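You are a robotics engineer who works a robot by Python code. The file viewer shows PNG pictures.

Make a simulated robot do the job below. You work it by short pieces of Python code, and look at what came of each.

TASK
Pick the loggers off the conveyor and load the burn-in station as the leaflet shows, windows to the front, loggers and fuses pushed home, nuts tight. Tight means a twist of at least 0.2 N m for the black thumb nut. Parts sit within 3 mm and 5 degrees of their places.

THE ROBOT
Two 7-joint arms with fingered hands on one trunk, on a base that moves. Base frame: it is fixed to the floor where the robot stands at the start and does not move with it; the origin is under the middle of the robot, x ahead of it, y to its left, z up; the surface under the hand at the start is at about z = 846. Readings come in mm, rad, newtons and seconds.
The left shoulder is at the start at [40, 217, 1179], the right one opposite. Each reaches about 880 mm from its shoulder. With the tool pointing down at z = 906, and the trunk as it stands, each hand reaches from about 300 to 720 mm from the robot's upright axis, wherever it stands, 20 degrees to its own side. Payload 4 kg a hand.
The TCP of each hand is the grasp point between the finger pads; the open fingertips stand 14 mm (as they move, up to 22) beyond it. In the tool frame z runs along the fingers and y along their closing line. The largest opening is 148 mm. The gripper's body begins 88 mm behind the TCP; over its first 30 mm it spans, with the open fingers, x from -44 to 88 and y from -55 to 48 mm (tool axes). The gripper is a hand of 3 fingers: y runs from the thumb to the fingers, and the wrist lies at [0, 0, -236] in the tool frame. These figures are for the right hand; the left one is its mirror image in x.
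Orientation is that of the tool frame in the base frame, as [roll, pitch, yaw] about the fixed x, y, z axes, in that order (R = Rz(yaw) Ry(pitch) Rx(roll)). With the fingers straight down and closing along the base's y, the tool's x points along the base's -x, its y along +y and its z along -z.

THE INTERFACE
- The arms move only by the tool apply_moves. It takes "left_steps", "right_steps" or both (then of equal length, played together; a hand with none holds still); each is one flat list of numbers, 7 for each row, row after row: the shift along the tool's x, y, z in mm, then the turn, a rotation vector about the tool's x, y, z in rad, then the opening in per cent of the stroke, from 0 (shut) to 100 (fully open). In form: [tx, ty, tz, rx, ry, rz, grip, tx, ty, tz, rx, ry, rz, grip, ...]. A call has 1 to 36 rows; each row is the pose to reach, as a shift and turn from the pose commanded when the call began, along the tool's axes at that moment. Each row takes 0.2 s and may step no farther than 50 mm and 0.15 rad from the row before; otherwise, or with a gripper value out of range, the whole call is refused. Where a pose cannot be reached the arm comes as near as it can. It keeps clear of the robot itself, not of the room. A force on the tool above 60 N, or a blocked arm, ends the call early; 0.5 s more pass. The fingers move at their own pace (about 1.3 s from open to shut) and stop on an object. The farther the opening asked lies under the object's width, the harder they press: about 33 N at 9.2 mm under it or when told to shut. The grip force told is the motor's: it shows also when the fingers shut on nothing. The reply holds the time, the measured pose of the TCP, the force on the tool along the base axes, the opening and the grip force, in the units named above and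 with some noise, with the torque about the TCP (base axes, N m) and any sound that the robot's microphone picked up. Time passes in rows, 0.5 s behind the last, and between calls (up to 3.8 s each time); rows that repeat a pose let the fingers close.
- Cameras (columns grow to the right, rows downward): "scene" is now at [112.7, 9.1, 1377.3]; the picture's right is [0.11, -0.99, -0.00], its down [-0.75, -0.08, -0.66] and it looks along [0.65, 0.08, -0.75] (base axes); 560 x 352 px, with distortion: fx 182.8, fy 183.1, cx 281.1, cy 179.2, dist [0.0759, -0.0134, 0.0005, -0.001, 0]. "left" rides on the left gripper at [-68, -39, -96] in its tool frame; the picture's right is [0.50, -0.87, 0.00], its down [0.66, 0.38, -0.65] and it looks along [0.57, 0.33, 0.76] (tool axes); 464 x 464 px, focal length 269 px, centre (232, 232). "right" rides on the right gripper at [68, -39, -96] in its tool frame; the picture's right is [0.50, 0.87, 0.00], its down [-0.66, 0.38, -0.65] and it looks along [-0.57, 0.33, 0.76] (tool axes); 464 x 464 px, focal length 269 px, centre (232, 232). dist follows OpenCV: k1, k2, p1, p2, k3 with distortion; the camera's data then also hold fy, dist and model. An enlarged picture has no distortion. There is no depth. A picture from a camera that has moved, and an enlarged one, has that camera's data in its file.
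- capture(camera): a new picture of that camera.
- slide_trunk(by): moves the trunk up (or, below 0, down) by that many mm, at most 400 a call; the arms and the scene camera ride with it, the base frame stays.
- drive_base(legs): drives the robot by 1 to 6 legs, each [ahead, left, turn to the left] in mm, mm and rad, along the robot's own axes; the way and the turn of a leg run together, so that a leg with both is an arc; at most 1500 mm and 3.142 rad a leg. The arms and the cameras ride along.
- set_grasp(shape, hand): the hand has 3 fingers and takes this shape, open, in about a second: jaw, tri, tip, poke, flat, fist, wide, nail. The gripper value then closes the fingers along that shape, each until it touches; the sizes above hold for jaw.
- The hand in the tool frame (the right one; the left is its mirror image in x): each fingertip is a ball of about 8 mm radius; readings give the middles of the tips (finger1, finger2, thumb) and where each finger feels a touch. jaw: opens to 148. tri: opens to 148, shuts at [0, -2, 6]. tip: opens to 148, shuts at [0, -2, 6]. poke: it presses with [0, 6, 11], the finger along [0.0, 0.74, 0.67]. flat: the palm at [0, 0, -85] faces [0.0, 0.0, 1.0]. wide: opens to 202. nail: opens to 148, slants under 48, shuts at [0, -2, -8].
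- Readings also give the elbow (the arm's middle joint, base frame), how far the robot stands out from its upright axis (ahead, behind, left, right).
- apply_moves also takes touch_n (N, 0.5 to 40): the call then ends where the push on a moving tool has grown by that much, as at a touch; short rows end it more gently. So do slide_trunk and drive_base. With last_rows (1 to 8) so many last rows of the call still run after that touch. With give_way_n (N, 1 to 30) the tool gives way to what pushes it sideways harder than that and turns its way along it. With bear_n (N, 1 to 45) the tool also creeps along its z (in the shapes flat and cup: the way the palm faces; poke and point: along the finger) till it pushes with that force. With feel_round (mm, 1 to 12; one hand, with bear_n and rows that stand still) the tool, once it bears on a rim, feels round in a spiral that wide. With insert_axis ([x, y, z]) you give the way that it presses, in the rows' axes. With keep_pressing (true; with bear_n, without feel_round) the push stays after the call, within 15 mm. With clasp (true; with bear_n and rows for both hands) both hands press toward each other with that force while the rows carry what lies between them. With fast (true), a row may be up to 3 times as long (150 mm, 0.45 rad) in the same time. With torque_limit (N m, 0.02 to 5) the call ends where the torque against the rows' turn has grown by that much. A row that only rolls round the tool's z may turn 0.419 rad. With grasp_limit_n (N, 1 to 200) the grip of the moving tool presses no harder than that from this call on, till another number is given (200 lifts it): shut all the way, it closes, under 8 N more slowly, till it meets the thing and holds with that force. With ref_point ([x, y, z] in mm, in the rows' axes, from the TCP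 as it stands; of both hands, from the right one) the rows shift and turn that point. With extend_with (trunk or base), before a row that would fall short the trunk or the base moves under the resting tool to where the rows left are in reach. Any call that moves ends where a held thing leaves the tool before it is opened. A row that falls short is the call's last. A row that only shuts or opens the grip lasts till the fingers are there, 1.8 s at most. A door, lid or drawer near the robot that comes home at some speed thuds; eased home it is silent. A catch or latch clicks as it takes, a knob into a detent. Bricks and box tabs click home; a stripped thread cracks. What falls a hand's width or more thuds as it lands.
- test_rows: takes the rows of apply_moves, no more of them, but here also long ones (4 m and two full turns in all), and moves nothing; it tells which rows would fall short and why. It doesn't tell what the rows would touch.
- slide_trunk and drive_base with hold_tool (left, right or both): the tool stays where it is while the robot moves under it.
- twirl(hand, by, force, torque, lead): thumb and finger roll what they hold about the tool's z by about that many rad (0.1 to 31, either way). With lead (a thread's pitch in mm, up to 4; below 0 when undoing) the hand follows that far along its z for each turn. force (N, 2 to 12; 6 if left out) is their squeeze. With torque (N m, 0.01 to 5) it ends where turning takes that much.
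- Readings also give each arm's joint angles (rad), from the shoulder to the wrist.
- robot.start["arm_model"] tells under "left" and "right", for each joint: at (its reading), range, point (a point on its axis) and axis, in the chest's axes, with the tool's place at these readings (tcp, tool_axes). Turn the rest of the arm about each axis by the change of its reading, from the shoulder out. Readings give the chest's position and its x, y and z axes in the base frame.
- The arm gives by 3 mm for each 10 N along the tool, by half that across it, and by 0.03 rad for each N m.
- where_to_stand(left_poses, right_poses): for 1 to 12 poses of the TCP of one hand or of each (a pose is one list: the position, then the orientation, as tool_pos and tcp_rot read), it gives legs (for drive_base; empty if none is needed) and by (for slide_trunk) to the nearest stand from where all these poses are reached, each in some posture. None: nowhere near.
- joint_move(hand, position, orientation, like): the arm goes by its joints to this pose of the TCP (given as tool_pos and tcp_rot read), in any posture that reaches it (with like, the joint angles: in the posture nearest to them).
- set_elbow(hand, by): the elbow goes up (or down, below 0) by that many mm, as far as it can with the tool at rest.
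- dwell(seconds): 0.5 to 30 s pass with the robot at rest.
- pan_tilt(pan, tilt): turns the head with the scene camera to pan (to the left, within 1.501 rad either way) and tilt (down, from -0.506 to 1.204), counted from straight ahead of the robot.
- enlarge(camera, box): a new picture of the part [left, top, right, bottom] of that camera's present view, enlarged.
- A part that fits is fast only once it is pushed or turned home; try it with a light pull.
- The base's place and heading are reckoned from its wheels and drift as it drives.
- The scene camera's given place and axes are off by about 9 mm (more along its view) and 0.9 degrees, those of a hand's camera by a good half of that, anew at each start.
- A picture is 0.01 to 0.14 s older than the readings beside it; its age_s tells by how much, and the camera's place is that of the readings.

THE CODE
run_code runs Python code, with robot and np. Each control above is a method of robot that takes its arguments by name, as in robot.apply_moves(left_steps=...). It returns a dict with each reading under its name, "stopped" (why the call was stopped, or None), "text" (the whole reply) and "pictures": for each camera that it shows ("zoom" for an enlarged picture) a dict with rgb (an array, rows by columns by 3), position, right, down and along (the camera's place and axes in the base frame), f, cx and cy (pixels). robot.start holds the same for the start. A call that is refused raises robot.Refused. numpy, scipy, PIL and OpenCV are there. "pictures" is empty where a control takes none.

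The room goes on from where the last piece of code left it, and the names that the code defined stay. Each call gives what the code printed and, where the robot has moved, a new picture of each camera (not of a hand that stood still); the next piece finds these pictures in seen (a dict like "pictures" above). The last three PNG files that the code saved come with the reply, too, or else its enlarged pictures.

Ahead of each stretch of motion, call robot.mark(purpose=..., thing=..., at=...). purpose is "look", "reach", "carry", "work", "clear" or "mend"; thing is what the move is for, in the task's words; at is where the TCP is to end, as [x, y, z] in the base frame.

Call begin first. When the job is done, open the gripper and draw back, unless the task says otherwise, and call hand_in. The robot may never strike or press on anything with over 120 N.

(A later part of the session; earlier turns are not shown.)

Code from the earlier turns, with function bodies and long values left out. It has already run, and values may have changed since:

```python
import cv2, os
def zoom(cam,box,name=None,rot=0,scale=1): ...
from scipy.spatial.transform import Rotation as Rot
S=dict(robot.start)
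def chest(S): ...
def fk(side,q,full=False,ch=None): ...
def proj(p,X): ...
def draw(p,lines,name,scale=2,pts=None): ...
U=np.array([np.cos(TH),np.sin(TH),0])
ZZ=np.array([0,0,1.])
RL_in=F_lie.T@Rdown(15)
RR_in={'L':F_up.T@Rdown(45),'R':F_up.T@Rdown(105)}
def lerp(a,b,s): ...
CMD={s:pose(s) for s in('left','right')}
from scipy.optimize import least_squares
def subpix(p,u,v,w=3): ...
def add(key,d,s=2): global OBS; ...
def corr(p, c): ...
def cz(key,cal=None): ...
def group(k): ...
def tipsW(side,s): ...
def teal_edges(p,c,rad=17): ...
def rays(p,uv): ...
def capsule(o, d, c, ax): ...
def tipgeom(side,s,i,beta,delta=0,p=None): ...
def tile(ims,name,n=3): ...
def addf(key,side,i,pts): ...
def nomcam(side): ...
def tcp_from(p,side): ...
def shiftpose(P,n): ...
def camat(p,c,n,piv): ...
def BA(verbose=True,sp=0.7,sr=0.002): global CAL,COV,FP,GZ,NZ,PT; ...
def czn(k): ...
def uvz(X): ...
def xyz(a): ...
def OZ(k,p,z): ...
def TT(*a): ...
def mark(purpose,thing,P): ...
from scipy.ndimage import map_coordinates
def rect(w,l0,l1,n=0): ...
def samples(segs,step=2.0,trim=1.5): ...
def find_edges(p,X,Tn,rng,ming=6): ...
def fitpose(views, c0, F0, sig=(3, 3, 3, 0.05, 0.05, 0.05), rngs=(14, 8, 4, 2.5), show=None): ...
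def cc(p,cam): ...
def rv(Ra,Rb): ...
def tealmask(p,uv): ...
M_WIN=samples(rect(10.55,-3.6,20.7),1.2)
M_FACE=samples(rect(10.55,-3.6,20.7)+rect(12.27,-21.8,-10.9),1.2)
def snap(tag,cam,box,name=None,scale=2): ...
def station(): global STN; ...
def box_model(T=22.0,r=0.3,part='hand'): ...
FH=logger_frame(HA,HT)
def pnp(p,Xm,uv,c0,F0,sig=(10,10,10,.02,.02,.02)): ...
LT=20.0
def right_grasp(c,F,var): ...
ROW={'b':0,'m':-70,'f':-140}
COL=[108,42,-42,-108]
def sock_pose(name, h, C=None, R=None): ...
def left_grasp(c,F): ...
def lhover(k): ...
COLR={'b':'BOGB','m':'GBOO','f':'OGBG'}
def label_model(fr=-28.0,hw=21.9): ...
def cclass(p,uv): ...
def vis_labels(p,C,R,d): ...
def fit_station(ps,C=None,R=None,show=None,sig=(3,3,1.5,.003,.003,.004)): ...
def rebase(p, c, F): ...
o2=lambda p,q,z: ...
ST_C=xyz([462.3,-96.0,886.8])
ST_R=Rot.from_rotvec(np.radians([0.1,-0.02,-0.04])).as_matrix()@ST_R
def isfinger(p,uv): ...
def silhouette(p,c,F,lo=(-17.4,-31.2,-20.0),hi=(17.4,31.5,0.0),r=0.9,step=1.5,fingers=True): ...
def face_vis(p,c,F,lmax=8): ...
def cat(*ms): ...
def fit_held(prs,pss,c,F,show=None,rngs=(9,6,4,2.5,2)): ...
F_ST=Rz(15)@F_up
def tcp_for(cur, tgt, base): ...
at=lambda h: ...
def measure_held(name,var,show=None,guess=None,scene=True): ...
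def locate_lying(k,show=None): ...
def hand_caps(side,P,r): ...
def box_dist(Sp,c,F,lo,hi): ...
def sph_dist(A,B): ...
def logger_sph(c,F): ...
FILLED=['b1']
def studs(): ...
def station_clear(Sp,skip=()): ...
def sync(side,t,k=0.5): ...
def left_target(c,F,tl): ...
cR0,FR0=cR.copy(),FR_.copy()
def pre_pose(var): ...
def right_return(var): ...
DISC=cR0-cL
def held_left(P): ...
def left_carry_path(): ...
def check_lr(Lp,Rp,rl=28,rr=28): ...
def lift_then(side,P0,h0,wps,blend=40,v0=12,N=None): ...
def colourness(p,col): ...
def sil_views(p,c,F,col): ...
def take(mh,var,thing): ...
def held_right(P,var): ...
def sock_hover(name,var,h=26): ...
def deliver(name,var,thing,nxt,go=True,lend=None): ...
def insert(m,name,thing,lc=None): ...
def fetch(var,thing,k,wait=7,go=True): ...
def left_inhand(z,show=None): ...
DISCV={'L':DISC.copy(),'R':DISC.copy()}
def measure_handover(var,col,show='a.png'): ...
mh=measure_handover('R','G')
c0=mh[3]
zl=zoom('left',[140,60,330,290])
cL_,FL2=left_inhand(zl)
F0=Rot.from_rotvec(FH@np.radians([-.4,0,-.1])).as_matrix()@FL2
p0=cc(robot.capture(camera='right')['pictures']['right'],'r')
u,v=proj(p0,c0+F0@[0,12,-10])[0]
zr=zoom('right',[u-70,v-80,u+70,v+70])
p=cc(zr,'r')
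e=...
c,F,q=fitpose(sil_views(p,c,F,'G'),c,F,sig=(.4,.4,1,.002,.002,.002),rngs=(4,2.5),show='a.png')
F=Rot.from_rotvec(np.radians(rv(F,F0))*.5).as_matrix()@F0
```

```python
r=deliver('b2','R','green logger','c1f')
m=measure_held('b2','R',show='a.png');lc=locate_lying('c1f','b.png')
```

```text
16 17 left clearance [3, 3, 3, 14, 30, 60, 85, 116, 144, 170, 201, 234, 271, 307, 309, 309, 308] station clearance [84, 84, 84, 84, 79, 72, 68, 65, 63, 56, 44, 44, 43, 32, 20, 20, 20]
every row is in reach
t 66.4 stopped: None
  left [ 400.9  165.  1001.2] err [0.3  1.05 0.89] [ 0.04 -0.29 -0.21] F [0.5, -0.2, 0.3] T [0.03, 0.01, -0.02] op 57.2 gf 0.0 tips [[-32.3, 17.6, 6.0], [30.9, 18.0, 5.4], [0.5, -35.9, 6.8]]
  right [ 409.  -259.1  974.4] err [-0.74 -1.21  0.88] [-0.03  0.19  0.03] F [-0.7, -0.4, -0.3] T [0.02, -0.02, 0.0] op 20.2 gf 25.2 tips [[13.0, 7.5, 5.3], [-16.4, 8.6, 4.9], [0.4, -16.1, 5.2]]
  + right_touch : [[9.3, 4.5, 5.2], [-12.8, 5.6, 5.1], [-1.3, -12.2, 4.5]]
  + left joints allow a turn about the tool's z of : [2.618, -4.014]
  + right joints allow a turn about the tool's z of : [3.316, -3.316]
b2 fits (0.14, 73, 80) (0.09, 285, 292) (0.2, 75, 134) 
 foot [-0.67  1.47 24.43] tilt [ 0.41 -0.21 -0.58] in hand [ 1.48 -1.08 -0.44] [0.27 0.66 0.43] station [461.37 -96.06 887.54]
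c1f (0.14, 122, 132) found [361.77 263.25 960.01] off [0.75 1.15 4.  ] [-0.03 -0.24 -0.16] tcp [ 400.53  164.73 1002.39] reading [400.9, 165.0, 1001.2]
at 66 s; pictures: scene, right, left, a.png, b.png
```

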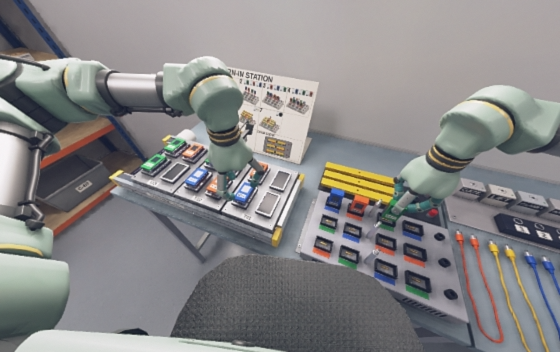

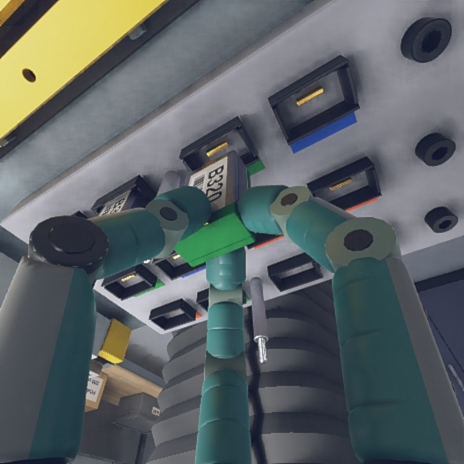

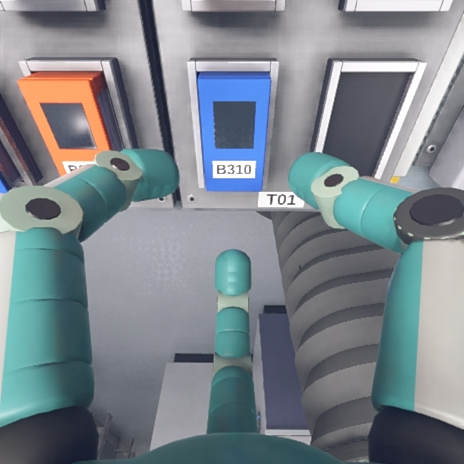

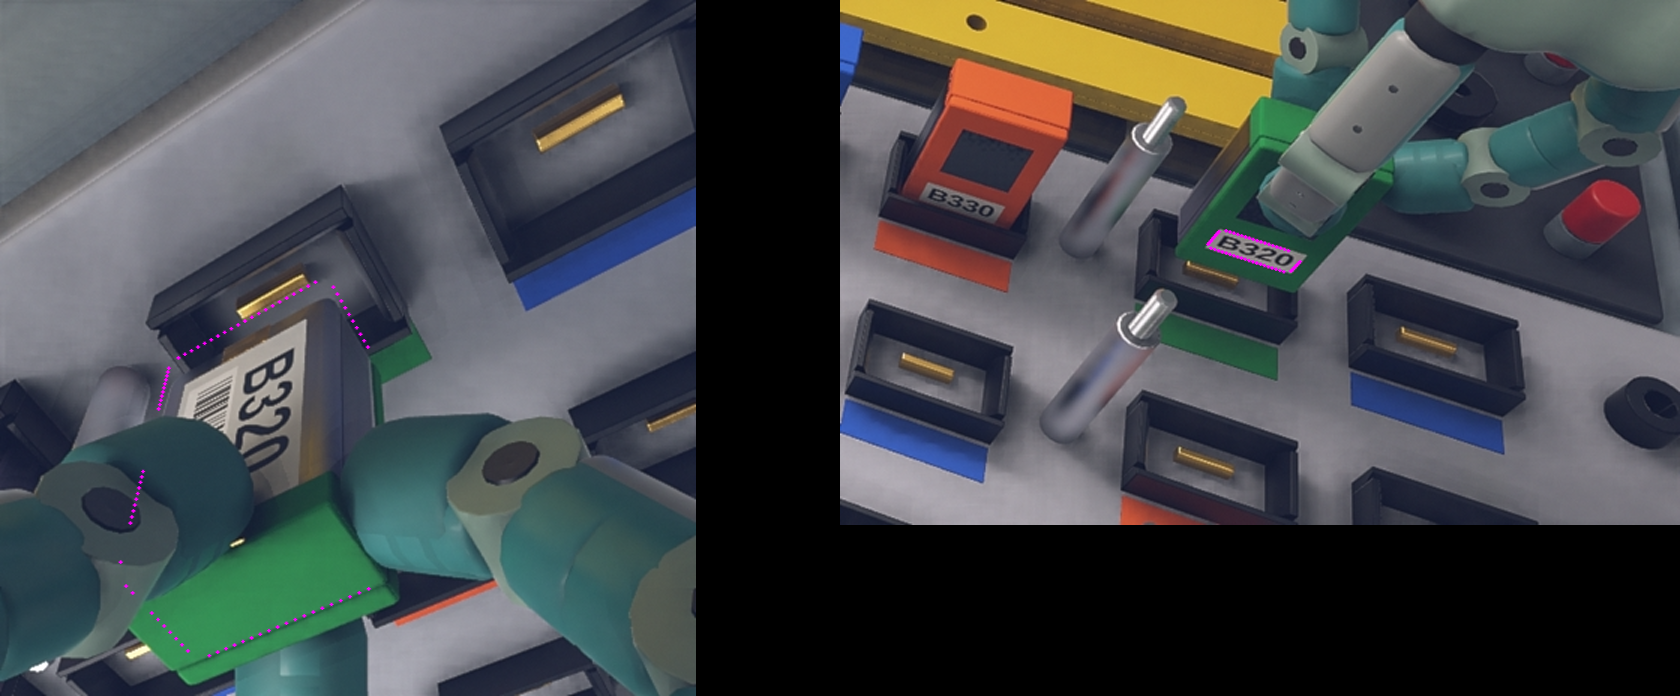

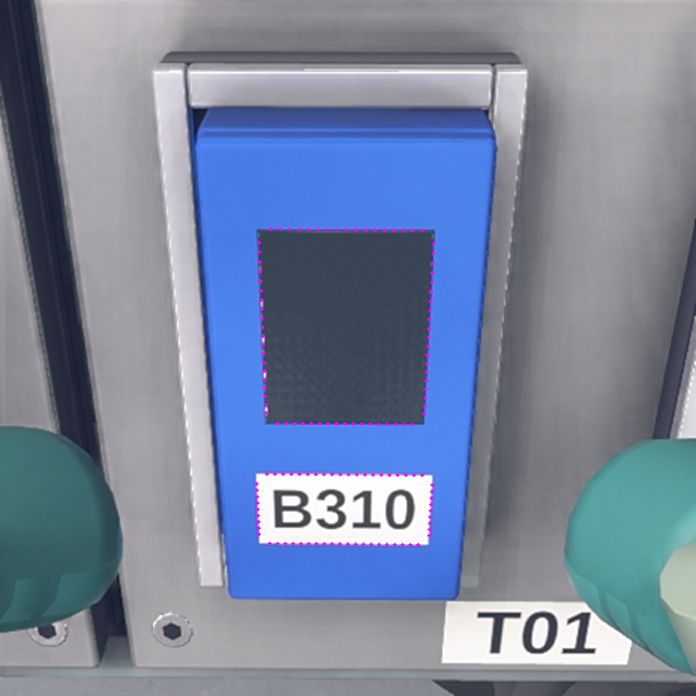

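```python
zr=zoom('right',[150,60,330,270]);zw=zoom('right',[0,0,464,330])
pr=[cc(zw,'r'),cc(zr,'r')];cs,Fs,q1=fit_station(pr,show='b.png');print(q1,uvz(cs),rv(Fs,ST_R))
t,R=tcp_from(zr,'right');c0,F0=held_right((t,R),'R')
c,F,e=pnp(pr[1],[(-17.3,31.3,-.5),(17.3,31.3,-.5),(-17.2,31.3,-19.8),(-17.1,-31,-19.8),(17.1,-31,-19.8)],np.array([(399,600),(184,686),(333,491),(334,295),(187,372)])/1.5,c0,F0,sig=(10,10,10,.03,.03,.03))
print(e.round(1),F0.T@(c-c0),rv(F0.T@F,np.eye(3)))
m=measure_held('b2','R',show='a.png',guess=(R.T@(c-t),R.T@F))
```

```text
(0.13, 73, 79) [461.37 -96.06 887.57] [-0.1   0.2   0.07]
[ 1.2  0.   1.  -2.7 -1.7  1.2  4.3 -1.3 -4.7  2.9] [ 0.67  4.98 -0.27] [-2.5   1.12 -1.17]
b2 fits (0.13, 74, 81) (0.08, 282, 288) (0.16, 71, 109) 
 foot [-4.19  1.22 28.66] tilt [-1.67  0.63  0.5 ] in hand [ 1.5  -1.77  2.92] [ 1.98 -1.53 -0.5 ] station [461.33 -96.06 887.57]
at 66 s; pictures: b.png, a.png
```

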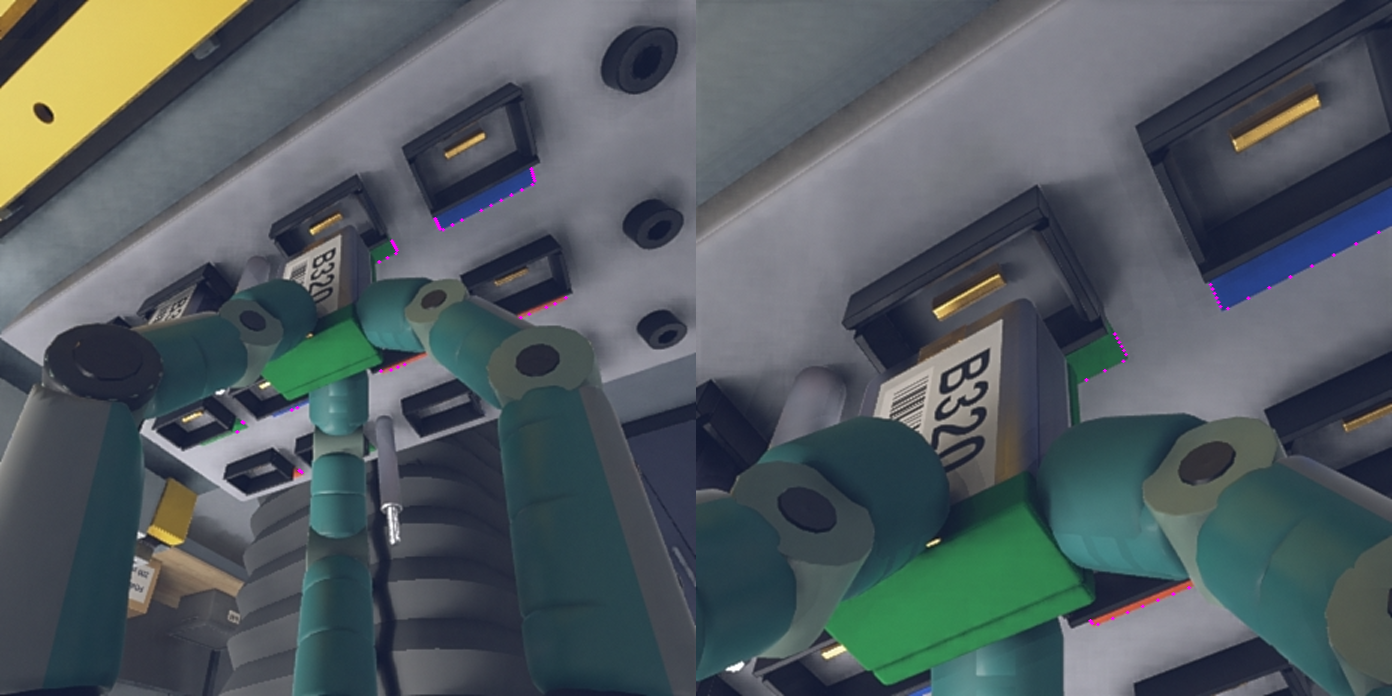

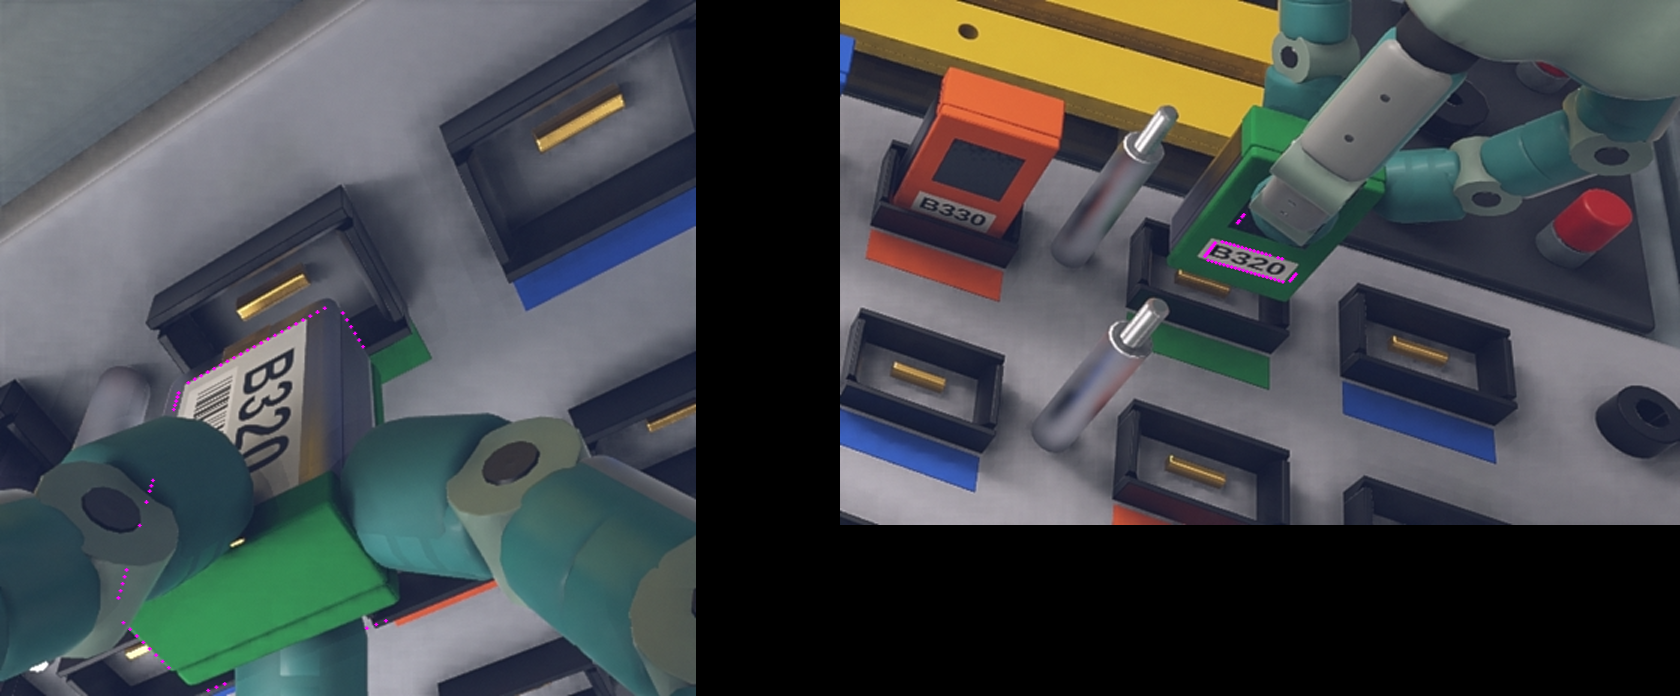

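```python
zr=zoom('right',[165,135,275,275],'a.png',0,2);zs=zoom('scene',[368,188,416,238],'b.png',0,2);zs2=zoom('scene',[300,175,450,305])
```

```text
at 66 s; pictures: a.png, b.png
```

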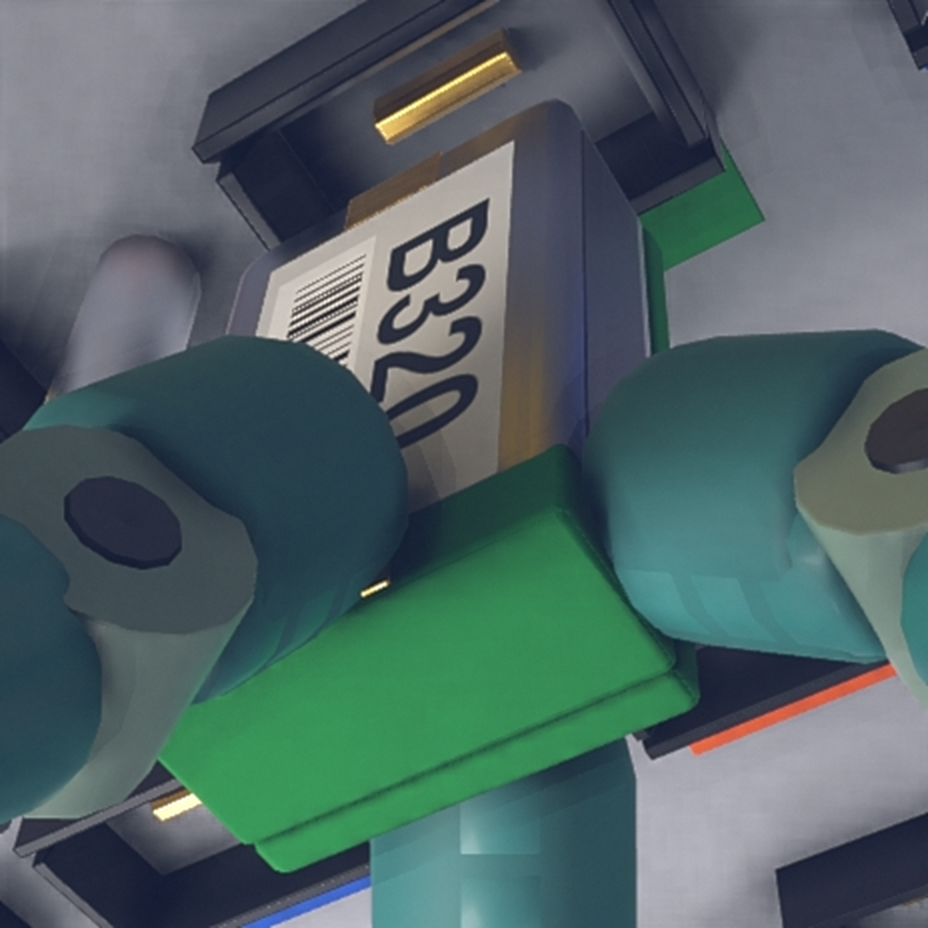

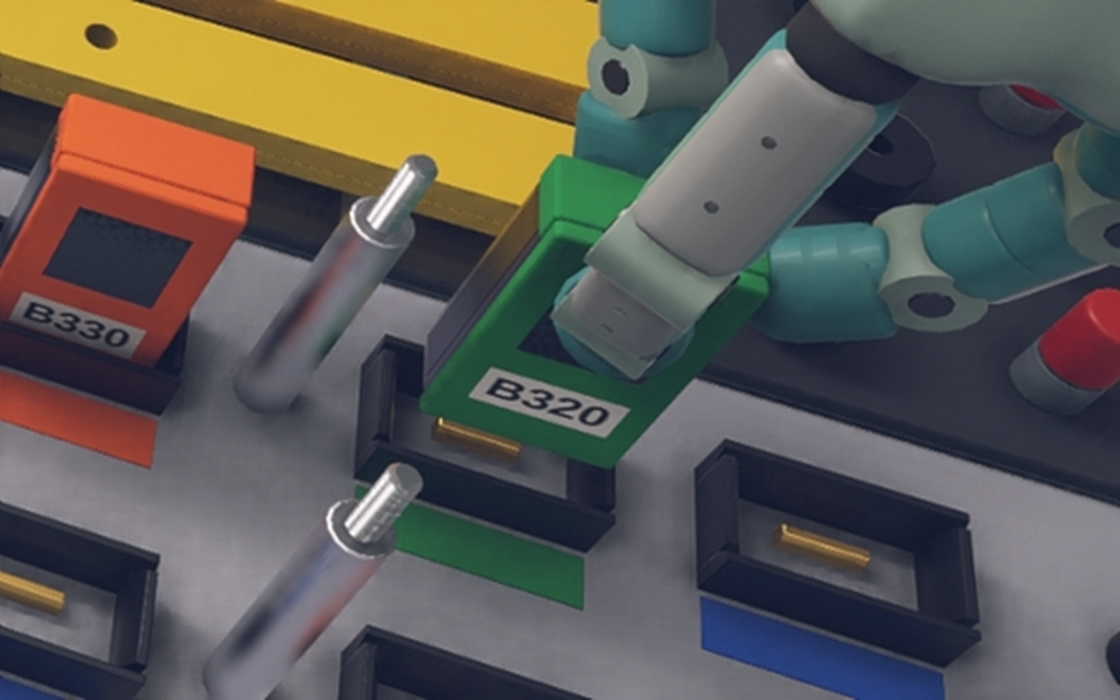

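```python
def pnp2(items,c0,F0,sig=(10,10,10,.05,.05,.05)):
    sig=np.array(sig,float);P=lambda x:(c0+F0@x[:3],F0@Rot.from_rotvec(x[3:]).as_matrix())
    def res(x):
        c,F=P(x);return np.concatenate([(proj(p,c+np.array(Xm,float)@F.T)-(np.array(uv)+.5)/2).ravel()*w for p,Xm,uv,w in items]+[x/sig])
    s=least_squares(res,np.zeros(6));return *P(s.x),s.fun[:-6]
ps=[cc(zs2,'s'),cc(zs,'s')];cs2,Fs2,q2=fit_station(ps,ST_C+1.5*U)
a=rebase(cc(zr,'r'),cs,Fs);s_=rebase(ps[1],cs2,Fs2)
c0,F0=held_right((t,R),'R');c0s,F0s=Fs.T@(c0-cs),Fs.T@F0
itR=(a,[(-17.4,31.4,-.4),(17.4,31.4,-.4),(-17.2,31.3,-19.8),(-17.2,-31,-19.8),(17.2,-31,-19.8)],[(702,705),(279,875),(562,510),(570,94),(243,266)],.5)
itS=(s_,[(12.27,-10.9,0),(-12.27,-10.9,0),(-12.27,-21.8,0),(12.27,-21.8,0),(10.55,-3.6,0),(17.4,-31.2,-.4),(-17.4,-31.2,-.4),(17.2,31.3,-19.8)],[(491,367),(630,409),(605,438),(469,396),(517,349),(419,411),(612,470),(557,154)],1)
for its in([itR,itS],[itR],[itS]):
    c,F,e=pnp2(its,c0s,F0s);print(e.round(1),'\n foot',c+F@[0,-31.2,-10]-[0,-42,0],'tilt',rv(F,F_ST),'in hand',F0s.T@(c-c0s),rv(F0s.T@F,np.eye(3)))
c,F,e=pnp2([itR,itS],c0s,F0s)
draw(a,[proj(a,[c+F@x for x in s]) for s in rect(17.3,-31.2,31.4,-.4)+rect(17.3,-31.2,31.4,-19.8)],'a.png')
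```

```text
[-1.5  1.1  0.2 -0.8 -1.1  0.2 -2.2  0.4  0.9 -0.9  0.6  0.3 -0.4  0.6 -0.7  0.5  0.   0.3  0.4  0.7  1.7 -0.2 -0.9  0.1  2.7  0.3] 
 foot [-3.17  2.14 27.09] tilt [-0.7   0.45 -0.79] in hand [2.8  1.72 1.71] [-0.38  0.86 -0.68]
[ 0.   1.2  0.2  0.1  0.1 -0.9 -1.3  0.3  1.  -0.7] 
 foot [-2.87  1.67 28.23] tilt [-0.43  0.9  -0.85] in hand [2.19 2.93 1.17] [-0.82  0.93 -0.42]
[-0.1  0.2 -0.3 -0.1 -0.4 -0.  -0.4  0.3 -0.5  0.5  1.4  0.1 -0.1 -0.4  0.5 -0.6] 
 foot [-5.27  3.3  30.06] tilt [-1.37  0.21 -0.44] in hand [4.26 4.64 3.95] [-0.14  0.52 -1.35]
at 66 s; pictures: a.png
```

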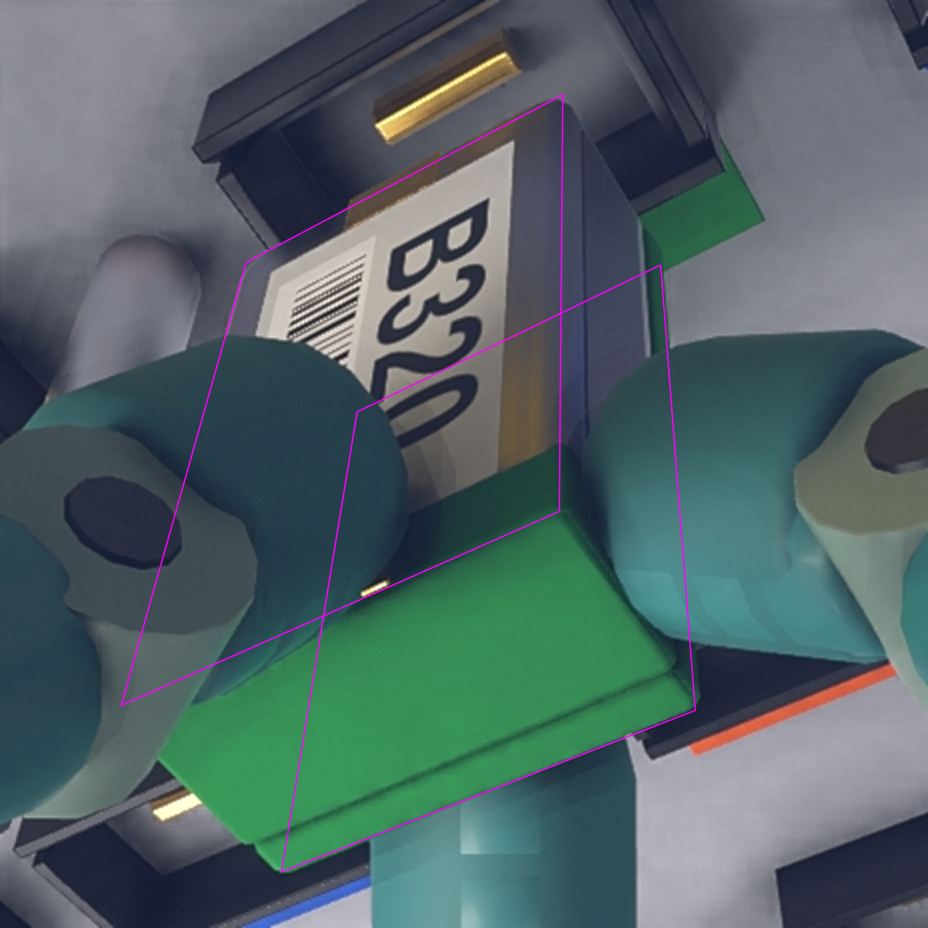

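```python
def finger_spheres(side,P,tips):
    t,R=P;out=[]
    for f in tips:
        r=np.hypot(f[0],f[1]);e=np.array([f[0],f[1],0])/r
        pts=[e*(r+3.2)+2*ZZ,e*(r*.8+16.3)-17*ZZ,e*(.42*r+44.9)-45*ZZ,e*33-88*ZZ]
        for (a_,b_),rad in zip(zip(pts,pts[1:]),(10.6,11,12.5)):
            out+=[np.r_[t+R@(a_+(b_-a_)*s),rad] for s in np.linspace(0,1,7)]
    return np.array(out)
def unhidden(p,X,Sp,margin=0.8):
    d=X-p['position'];L=np.linalg.norm(d,axis=1);d/=L[:,None];w=Sp[:,:3]-p['position']
    along=d@w.T;perp=np.sqrt(np.maximum((w*w).sum(1)[None]-along**2,0))
    return ~((perp<Sp[None,:,3]+margin)&(along<L[:,None]+6)&(along>0)).any(1)
def inhand_from_touch(var):
    T_=np.array([x if x is not None else [np.nan]*3 for x in S['right_touch']],float);M=RR_in[var]  # tool -> logger axes
    Lc=T_@M.T;ie=1 if var=='L' else 0;fi=[i for i in range(3) if i!=ie]
    w=Lc[ie,0]-(17.5 if var=='L' else -17.5);n=Lc[fi,2].mean()+LT/2
    return np.array([w if np.isfinite(w) else(-4.9 if var=='L' else 4.9),-28.7,n if np.isfinite(n) else 10])
def measure_held(name,var,show=None,seated=False):
    col=COLR[name[0]][int(name[1])]
    zr=zoom('right',[150,80,320,275]);zw=zoom('right',[0,0,464,330]) if var=='R' else zoom('right',[190,0,464,270])
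    pr=[cc(zw,'r'),cc(zr,'r')];cs,Fs,q1=fit_station(pr)
    t,R=tcp_from(zr,'right');F0=R@RR_in[var].T;c0=t+F0@inhand_from_touch(var)
    u,v=proj(cc(robot.capture(camera='scene')['pictures']['scene'],'s'),c0-F0[:,1]*10)[0]
    ps=[cc(zoom('scene',[300,175,450,305]),'s'),cc(zoom('scene',[u-35,v-28,u+35,v+32]),'s')];cs2,Fs2,q2=fit_station(ps,ST_C+1.5*U);s_=rebase(ps[1],cs2,Fs2)
    a=rebase(pr[1],cs,Fs);ac=colourness(a,col);c0s,F0s=Fs.T@(c0-cs),Fs.T@F0
    Sp=finger_spheres('right',(Fs.T@(t-cs),Fs.T@R),S['right_fingertips'])
    P,Tn=silhouette(a,c0s,F0s,hi=(17.4,31.5,-0.35),fingers=False);ok=unhidden(a,c0s+P@F0s.T,Sp,1.5)
    if seated: ok&=P[:,1]>-16
    P,Tn=P[ok],Tn[ok];colr=(P[:,1]>25)|(P[:,2]>-3)
    ok=unhidden(s_,c0s+M_FACE[0]@F0s.T,Sp)&(M_FACE[0][:,1]<8)
    if seated: ok&=M_FACE[0][:,1]>-18
    views=[(ac,(P[colr],Tn[colr])),(a,(P[~colr],Tn[~colr])),(s_,(M_FACE[0][ok],M_FACE[1][ok]))];best=None
    for dl in(0,1.5,-1.5,3):
        for dn in(0,1.2,-1.2):
            c,F,q=fitpose(views,c0s+F0s@[0,dl,dn],F0s,sig=(1,1,1,.015,.015,.015),rngs=(8,5,3,2))
            if best is None or q[1]>best[2][1]: best=(c,F,q)
    c,F,q=fitpose(views,*best[:2],sig=(1,1,1,.015,.015,.015),rngs=(2.5,2),show=show)
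    bot=c+F@[0,-31.2,-10]-[ROW[name[0]],COL[int(name[1])],0];cw,Fw=cs+Fs@c,Fs@F
    print(name,'fits',q1,q2,q,'\n foot',bot,'tilt',rv(F,F_ST),'from touch guess',F0.T@(cw-c0),rv(F0.T@Fw,np.eye(3)),'station',uvz(cs))
    return dict(cur=(cw,Fw),cs=cs,Fs=Fs,tcp=(t,R),bot=bot,q=q)
m=measure_held('b2','R',show='a.png')
```

```text
b2 fits (0.12, 77, 84) (0.08, 288, 295) (0.42, 129, 153) 
 foot [-2.47  1.54 27.18] tilt [-2.59 -0.57 -0.96] from touch guess [0.98 0.73 0.87] [ 0.61  1.03 -2.59] station [461.36 -96.05 887.49]
at 66 s; pictures: none, as the robot has not moved
```

```python
cw,Fw=cs+Fs@c,Fs@F
mm=dict(m);mm['cur']=lerp((cw,Fw),m['cur'],0.35)
print(Fs.T@(mm['cur'][0]+mm['cur'][1]@[0,-31.2,-10]-cs)-[0,-42,0])
r=insert(mm,'b2','green logger',lc)
m2=measure_held('b2','R',show='a.png',seated=True)
```

```text
[-2.92  1.94 27.09]
t 69.4 stopped: stopped in row 12 (right hand): the force on the tool changed by as much as was asked; the commanded pose now lies on the row's line, as far along as the tool got
  left [400.2 164.  956.3] err [ 0.25 -1.02 -0.52] [ 0.09 -0.21 -0.05] F [-0.9, 0.7, 0.0] T [0.02, 0.03, -0.02] op 39.5 gf 2.8 tips [[-25.6, 14.9, 5.6], [18.8, 10.6, 5.8], [0.0, -30.4, 6.1]]
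  right [ 410.1 -261.2  948.1] err [-0.93  0.8  10.05] [-0.21  0.26  0.49] F [-0.7, 0.4, 1.8] T [0.02, 0.01, -0.01] op 21.1 gf 25.1 tips [[12.7, 8.3, 3.7], [-16.4, 8.6, 4.9], [0.4, -16.1, 5.2]]
  + left_touch : [None, [13.4, 8.2, 5.6], None]
  + right_touch : [[9.2, 5.7, 5.3], [-12.5, 5.1, 5.1], [-2.5, -12.3, 5.3]]
  + left joints allow a turn about the tool's z of : [2.618, -4.014]
  + right joints allow a turn about the tool's z of : [3.316, -3.316]
  + heard : snap
  + stopped in row 12 (right hand) : the force on the tool changed by as much as was asked; the commanded pose now lies on the row's line, as far along as the tool got
height of foot by the arm [-0.96  0.8   1.55] heard snap
b2 fits (0.07, 22, 23) (0.1, 306, 307) (0.33, 40, 82) 
 foot [ 3.12 -2.41  6.5 ] tilt [-5.42 -0.22  5.54] from touch guess [ 1.21 -0.21  2.3 ] [ 0.22 -4.05 -6.52] station [456.83 -96.16 880.33]
at 69 s; pictures: scene, right, left
```

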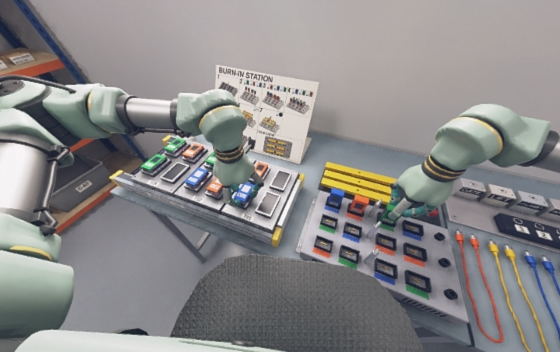

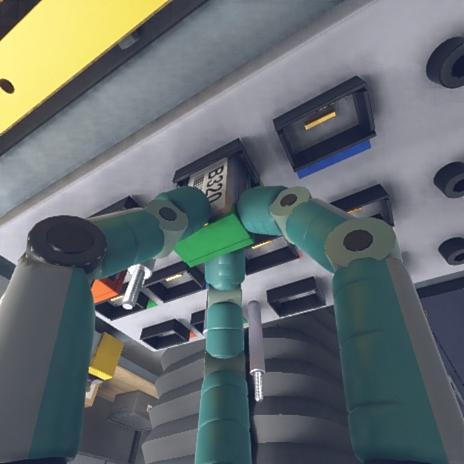

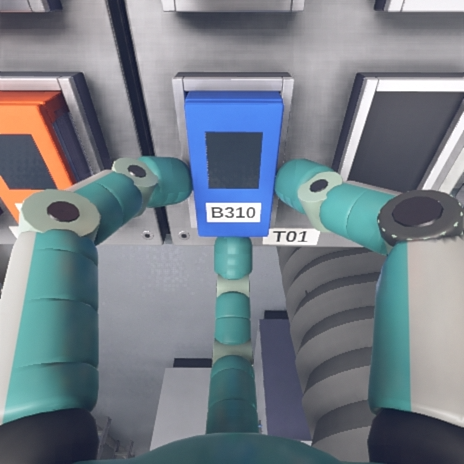

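```python
def seated_check(names,show=None):
    zw=zoom('scene',[300,175,450,305]);ims=[]
    for name in names:
        u,v=proj(cc(robot.capture(camera='scene')['pictures']['scene'],'s'),sock_pose(name,1.2)[0])[0]
        z=zoom('scene',[u-30,v-24,u+30,v+24]);ps=[cc(zw,'s'),cc(z,'s')];cs2,Fs2,q2=fit_station(ps,ST_C+1.5*U);s_=rebase(ps[1],cs2,Fs2)
        c0=np.array([ROW[name[0]]-10,COL[int(name[1])],32.4]);ok=M_FACE[0][:,1]>-15
        c,F,q=fitpose([(s_,(M_FACE[0][ok],M_FACE[1][ok]))],c0,F_ST,sig=(1,2,.05,.01,.01,.01),rngs=(6,3,2))
        print(name,q,'off',c-c0,rv(F,F_ST));ims.append(z['rgb'])
    if show: tile(ims,show,min(3,len(ims)))
FILLED.append('b2')
r=fetch('R','blue logger','c1f')
mh=measure_handover('R','B');seated_check(['b0','b1','b2'],'b.png')
```

```text
20 17 hands [171, 138, 110, 79, 57, 39, 27, 23] station [4, 4, 4, 4, 10, 22, 48, 64, 70] lying [29, 29, 29, 32, 51, 65, 72, 77, 86, 99, 99, 99, 99, 99]
every row is in reach
t 74.8 stopped: None
  left [ 457.5  -34.  1043.2] err [-2.25 -1.76 -1.85] [ 0.15 -0.36 -0.14] F [0.0, -0.9, 0.1] T [0.02, 0.0, 0.01] op 38.3 gf 10.5 tips [[-22.9, 14.4, 5.3], [17.1, 10.0, 4.7], [0.2, -26.9, 5.2]]
  right [ 489.8  -99.  1093.7] err [-0.35 -1.75 -3.3 ] [-0.4   0.22  0.26] F [-0.1, 0.4, -1.0] T [0.02, -0.03, -0.01] op 40.3 gf 0.1 tips [[23.8, 12.9, 6.4], [-23.8, 14.0, 6.0], [0.2, -28.0, 6.7]]
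  + left_touch : [[-20.1, 9.9, 4.9], [12.0, 6.9, 4.9], [-3.9, -21.9, 4.5]]
  + left joints allow a turn about the tool's z of : [3.665, -4.363]
  + right joints allow a turn about the tool's z of : [2.269, -3.665]
left sees (0.06, 132, 132) in hand [ 0.37 20.32  1.92] [-1.02 -0.4  -0.25] world [ 463.66  -44.97 1059.79]
right sees (0.11, 59, 114) shift from guess [ 0.78 -0.28 -0.55] [-1.55 -0.   -0.03] from usual [-0.47 -1.8  -2.9 ] [-2.07 -0.68  0.26]
b0 (0.13, 77, 100) off [-0.    0.35  0.45] [-0.46  1.39  0.1 ]
b1 (0.08, 77, 100) off [-0.    0.45  0.45] [-0.11  1.35 -0.58]
b2 (0.16, 80, 100) off [-0.    0.34  0.5 ] [-0.4   1.39 -0.38]
at 75 s; pictures: scene, right, left, a.png, b.png
```

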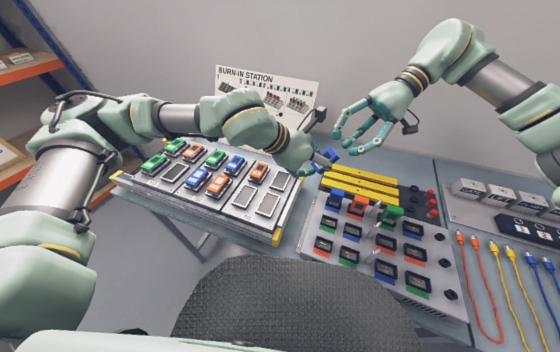

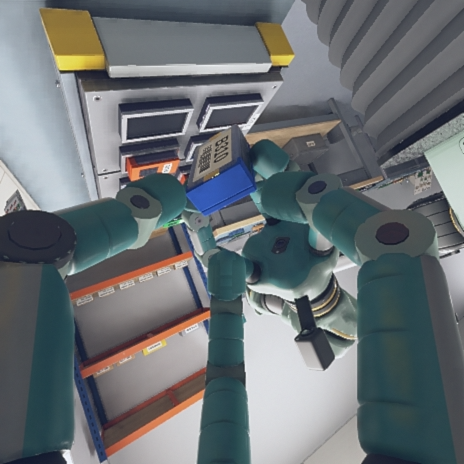

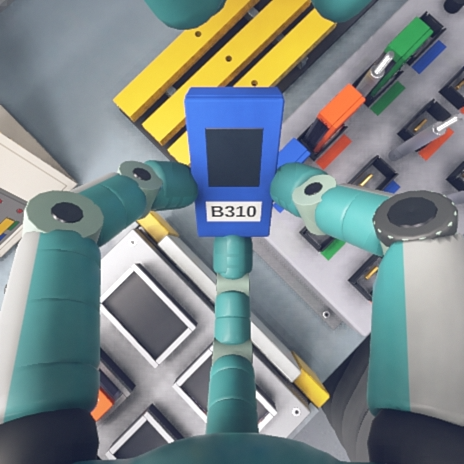

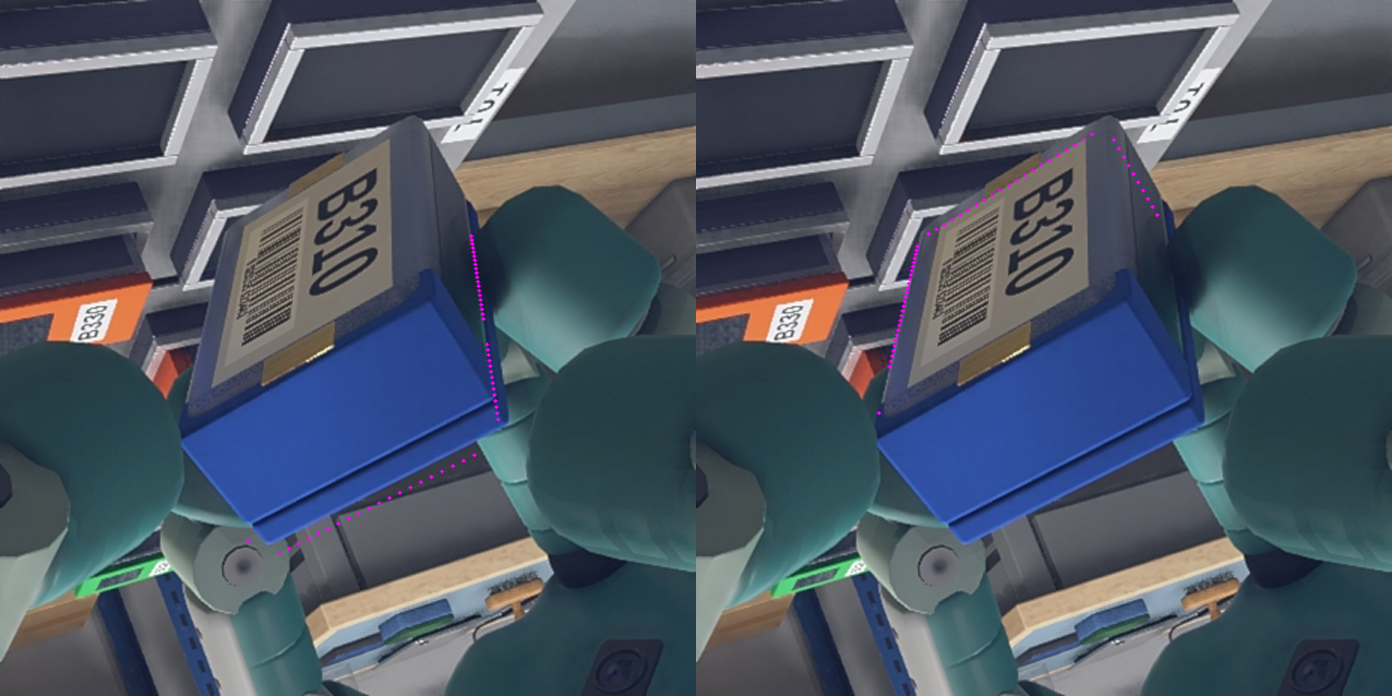

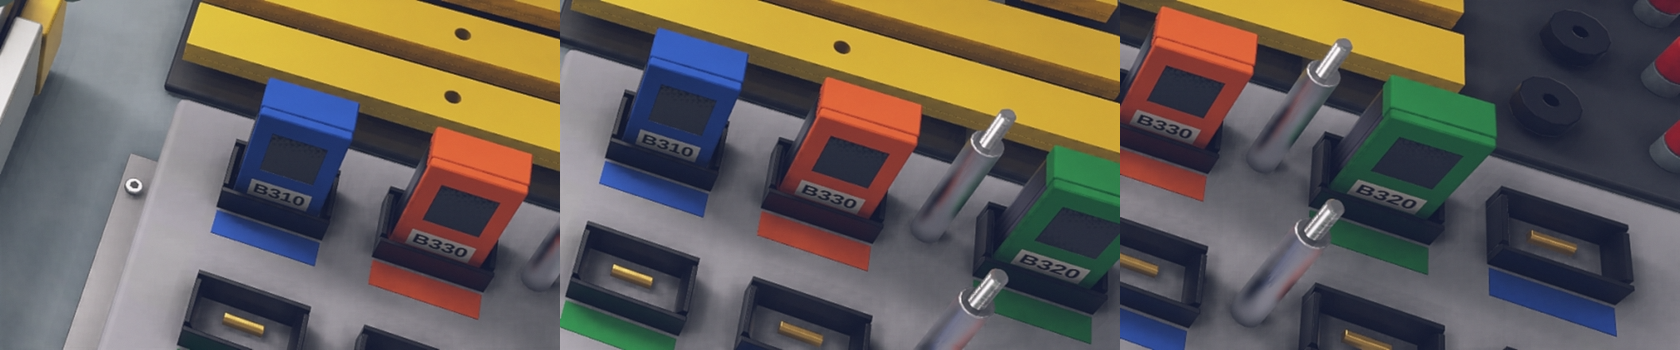

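```python
def colour_search(p,pc,c0,F0,Sp,rng=6,dls=(0,)):
    P,Tn=silhouette(p,c0,F0,hi=(17.4,31.5,-0.35),fingers=False,step=1.0);k=(P[:,1]>30.0);P,Tn=P[k],Tn[k]
    img=pc['f32'][...,0];best=(-1e9,None)
    X=c0+P@F0.T;uv=proj(p,X);t=proj(p,X+Tn@F0.T*.2)-uv;t/=np.linalg.norm(t,axis=1)[:,None];n=np.c_[-t[:,1],t[:,0]]
    cen=proj(p,c0+F0@[0,31.5,-10]);n*=np.sign(((uv-cen)*n).sum(1))[:,None]
    for dl in dls:
      for dw in np.arange(-rng,rng+.1,.5):
        for dn in np.arange(-rng,rng+.1,.5):
            d=F0@[dw,dl,dn];uv=proj(p,X+d);sc=0
            for px in(2,5):
                a_=uv-px*n-.5;b_=uv+px*n-.5
                sc+=(map_coordinates(img,[a_[:,1],a_[:,0]],order=1)-map_coordinates(img,[b_[:,1],b_[:,0]],order=1)).mean()/2
            sc-=0.15*(dw*dw+dn*dn)
            if sc>best[0]: best=(sc,d)
    return c0+best[1],best[0]
def measure_handover(var,col,show='a.png'):
    zl=zoom('left',[140,60,330,290]);cL_,FL2=left_inhand(zl)
    c0=cL_+DISCV[var];F0=Rot.from_rotvec(FH@np.radians([-.8,0,-.1])).as_matrix()@FL2
    p0=cc(robot.capture(camera='right')['pictures']['right'],'r');u,v=proj(p0,c0+F0@[0,12,-10])[0]
    zr=zoom('right',[u-70,v-80,u+70,v+70]);p=cc(zr,'r');pc=colourness(p,col);tr=tcp_from(zr,'right')
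    c1,sc=colour_search(p,pc,c0,F0,None)
    tl=tcp_from(zl,'left');Sp=np.r_[finger_spheres('right',tr,S['right_fingertips']),finger_spheres('left',(tl[0]+c1-cL_+FH@[0,1.5,2],tl[1]),S['left_fingertips'])]
    P,Tn=silhouette(p,c1,F0,hi=(17.4,31.5,-0.35),fingers=False);ok=unhidden(p,c1+P@F0.T,Sp,1.0);P,Tn=P[ok],Tn[ok];colr=(P[:,1]>29)|(P[:,2]>-3)
    c,F,q=fitpose([(pc,(P[colr],Tn[colr])),(p,(P[~colr],Tn[~colr]))],c1,F0,sig=(.4,.3,.4,.002,.002,.002),rngs=(4,2.5),show=show)
    print('right sees',round(sc),q,'search',FH.T@(c1-c0),'shift from guess',FH.T@(c-c0),rv(FH.T@F,FH.T@F0),'from usual',FH.T@(c-cR0),rv(FH.T@F,np.eye(3)))
    return c,lerp((c,F0),(c,F),.5)[1],tr,c,q,sc
mh=measure_handover('R','B')
print(mh[2][0],S['right_tool_pos'],fk('right',S['right_joint angles'],ch=chest(S))[0]+[5.35,-.3,-3],S['chest position'],S['chest axes'])
```

```text
left sees (0.07, 132, 132) in hand [ 0.37 20.32  1.92] [-1.02 -0.4  -0.25] world [ 463.66  -44.97 1059.79]
right sees 92 (0.5, 46, 111) search [-0.46 -0.01 -3.51] shift from guess [ 0.08 -1.3  -2.91] [0.63 0.61 0.01] from usual [-1.17 -2.81 -5.25] [ 0.52 -0.07  0.28]
[ 490.56  -99.3  1092.63] [489.8, -99.0, 1093.7] [ 492.02  -98.08 1093.63] [6.3, 0.4, 1179.0] [[1.0, 0.0, -0.0049], [0.0, 1.0, 0.0004], [0.0049, -0.0004, 1.0]]
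at 75 s; pictures: a.png
```

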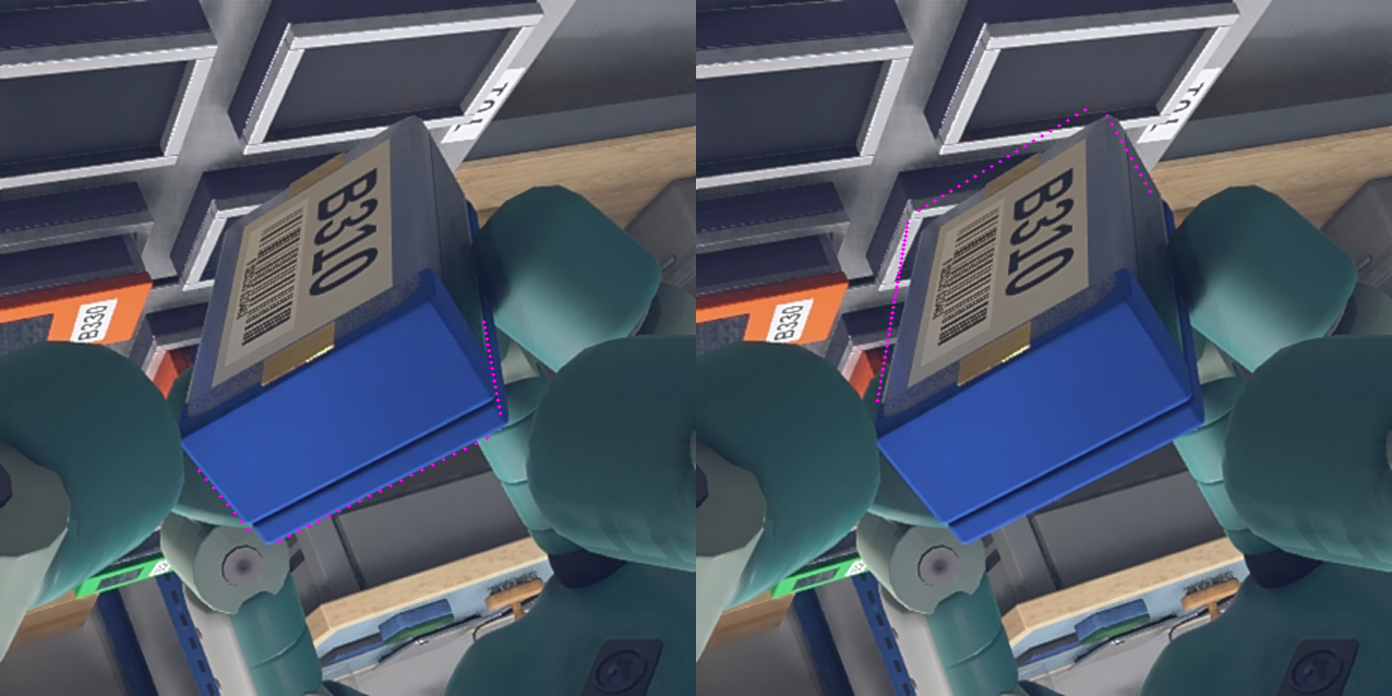

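```python
zl=zoom('left',[140,60,330,290]);cL_,FL2=left_inhand(zl);c0=cL_+DISCV['R'];F0=Rot.from_rotvec(FH@np.radians([-.8,0,-.1])).as_matrix()@FL2
p0=cc(robot.capture(camera='right')['pictures']['right'],'r');u,v=proj(p0,c0+F0@[0,12,-10])[0]
zr=zoom('right',[u-70,v-80,u+70,v+70]);p=cc(zr,'r')
c,F,e=pnp(p,[(-17.3,31.3,-.5),(17.3,31.3,-.5),(-17.2,31.3,-19.8),(17.2,31.3,-19.8),(-17.1,-31,-19.8),(17.1,-31,-19.8)],np.array([(509,420),(267,547),(431,290),(180,441),(413,114),(225,228)])/1.5,c0,F0,sig=(10,10,10,.01,.01,.01))
print(e.round(1),FH.T@(c-c0),rv(FH.T@F,FH.T@F0))
pc=colourness(p,'B')
for dl in(0,-2,-4):
    c1,sc=colour_search(p,pc,c0,F0,None,dls=(dl,));print(dl,FH.T@(c1-c0),sc)
```

```text
left sees (0.06, 132, 132) in hand [ 0.37 20.31  1.91] [-1.03 -0.4  -0.25] world [ 463.66  -44.97 1059.78]
[ 1.4  1.8  2.5  0.2 -1.5  2.2 -0.9 -3.6 -1.2 -1.4 -0.4  0.5] [-1.   -0.4  -2.16] [-2.05 -0.31  0.52]
0 [-0.46 -0.01 -3.51] 92.10688781738281
-2 [ 0.03 -2.   -2.  ] 92.9679168701172
-4 [ 1.03 -4.   -0.98] 94.31080169677735
at 75 s; pictures: 235_zoom.png, 237_zoom.png
```

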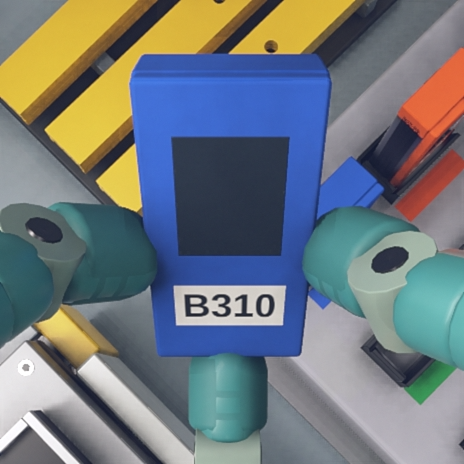

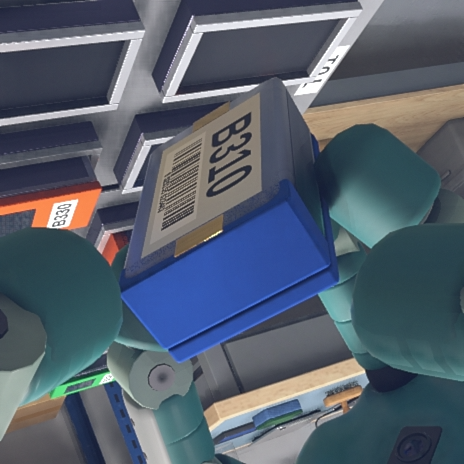

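```python
def measure_handover(var,col,show='a.png'):
    zl=zoom('left',[140,60,330,290]);cL_,FL2=left_inhand(zl)
    c0=cL_+DISCV[var];F0=Rot.from_rotvec(FH@np.radians([-1.0,0,-.1])).as_matrix()@FL2
    p0=cc(robot.capture(camera='right')['pictures']['right'],'r');u,v=proj(p0,c0+F0@[0,12,-10])[0]
    zr=zoom('right',[u-70,v-80,u+70,v+70]);p=cc(zr,'r');pc=colourness(p,col);tr=tcp_from(zr,'right')
    c,sc=colour_search(p,pc,c0,F0,None)
    if show:
        P,Tn=silhouette(p,c,F0,hi=(17.4,31.5,-0.35),fingers=False);im=p['rgb'].copy()
        for a_ in proj(p,c+P@F0.T): cv2.circle(im,tuple(((a_-.5)*16).astype(int).tolist()),16,(255,0,255),-1,cv2.LINE_AA,4)
        tile([im,zl['rgb']],show,2)
    print('right sees',round(sc),'shift from guess',FH.T@(c-c0),'from usual',FH.T@(c-cR0),rv(FH.T@F0,np.eye(3)))
    return c,F0,tr,c,sc
DISCV['R']=DISCV['R']+FH@[-.3,-.7,-1.3]
mh=measure_handover('R','B',None)
r=take(mh,'R','blue logger')
```

```text
left sees (0.07, 132, 132) in hand [ 0.37 20.32  1.92] [-1.02 -0.41 -0.25] world [ 463.66  -44.97 1059.79]
right sees 91 shift from guess [ 0.02  0.   -2.  ] from usual [-1.53 -2.21 -5.65] [ 0.08 -0.68  0.27]
t 77.4 stopped: None
  right [ 478.   -77.4 1067.7] err [ 1.98 -0.32 -0.46] [-0.36  0.35  0.32] F [-1.2, -0.3, 0.0] T [-0.01, 0.02, 0.01] op 21.4 gf 19.5 tips [[16.1, 9.0, 4.8], [-17.5, 9.5, 5.3], [-0.3, -14.8, 4.5]]
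  + left_touch : [[-21.2, 8.9, 5.3], [12.0, 6.8, 4.5], [-3.4, -21.6, 4.8]]
  + right_touch : [[10.5, 6.7, 4.5], [-14.4, 5.4, 5.8], [-1.9, -11.2, 4.5]]
  + right joints allow a turn about the tool's z of : [2.094, -3.84]
left F [1.7, -0.3, 0.3] 14.9
at 77 s; pictures: scene, right, 238_zoom.png, 240_zoom.png
```

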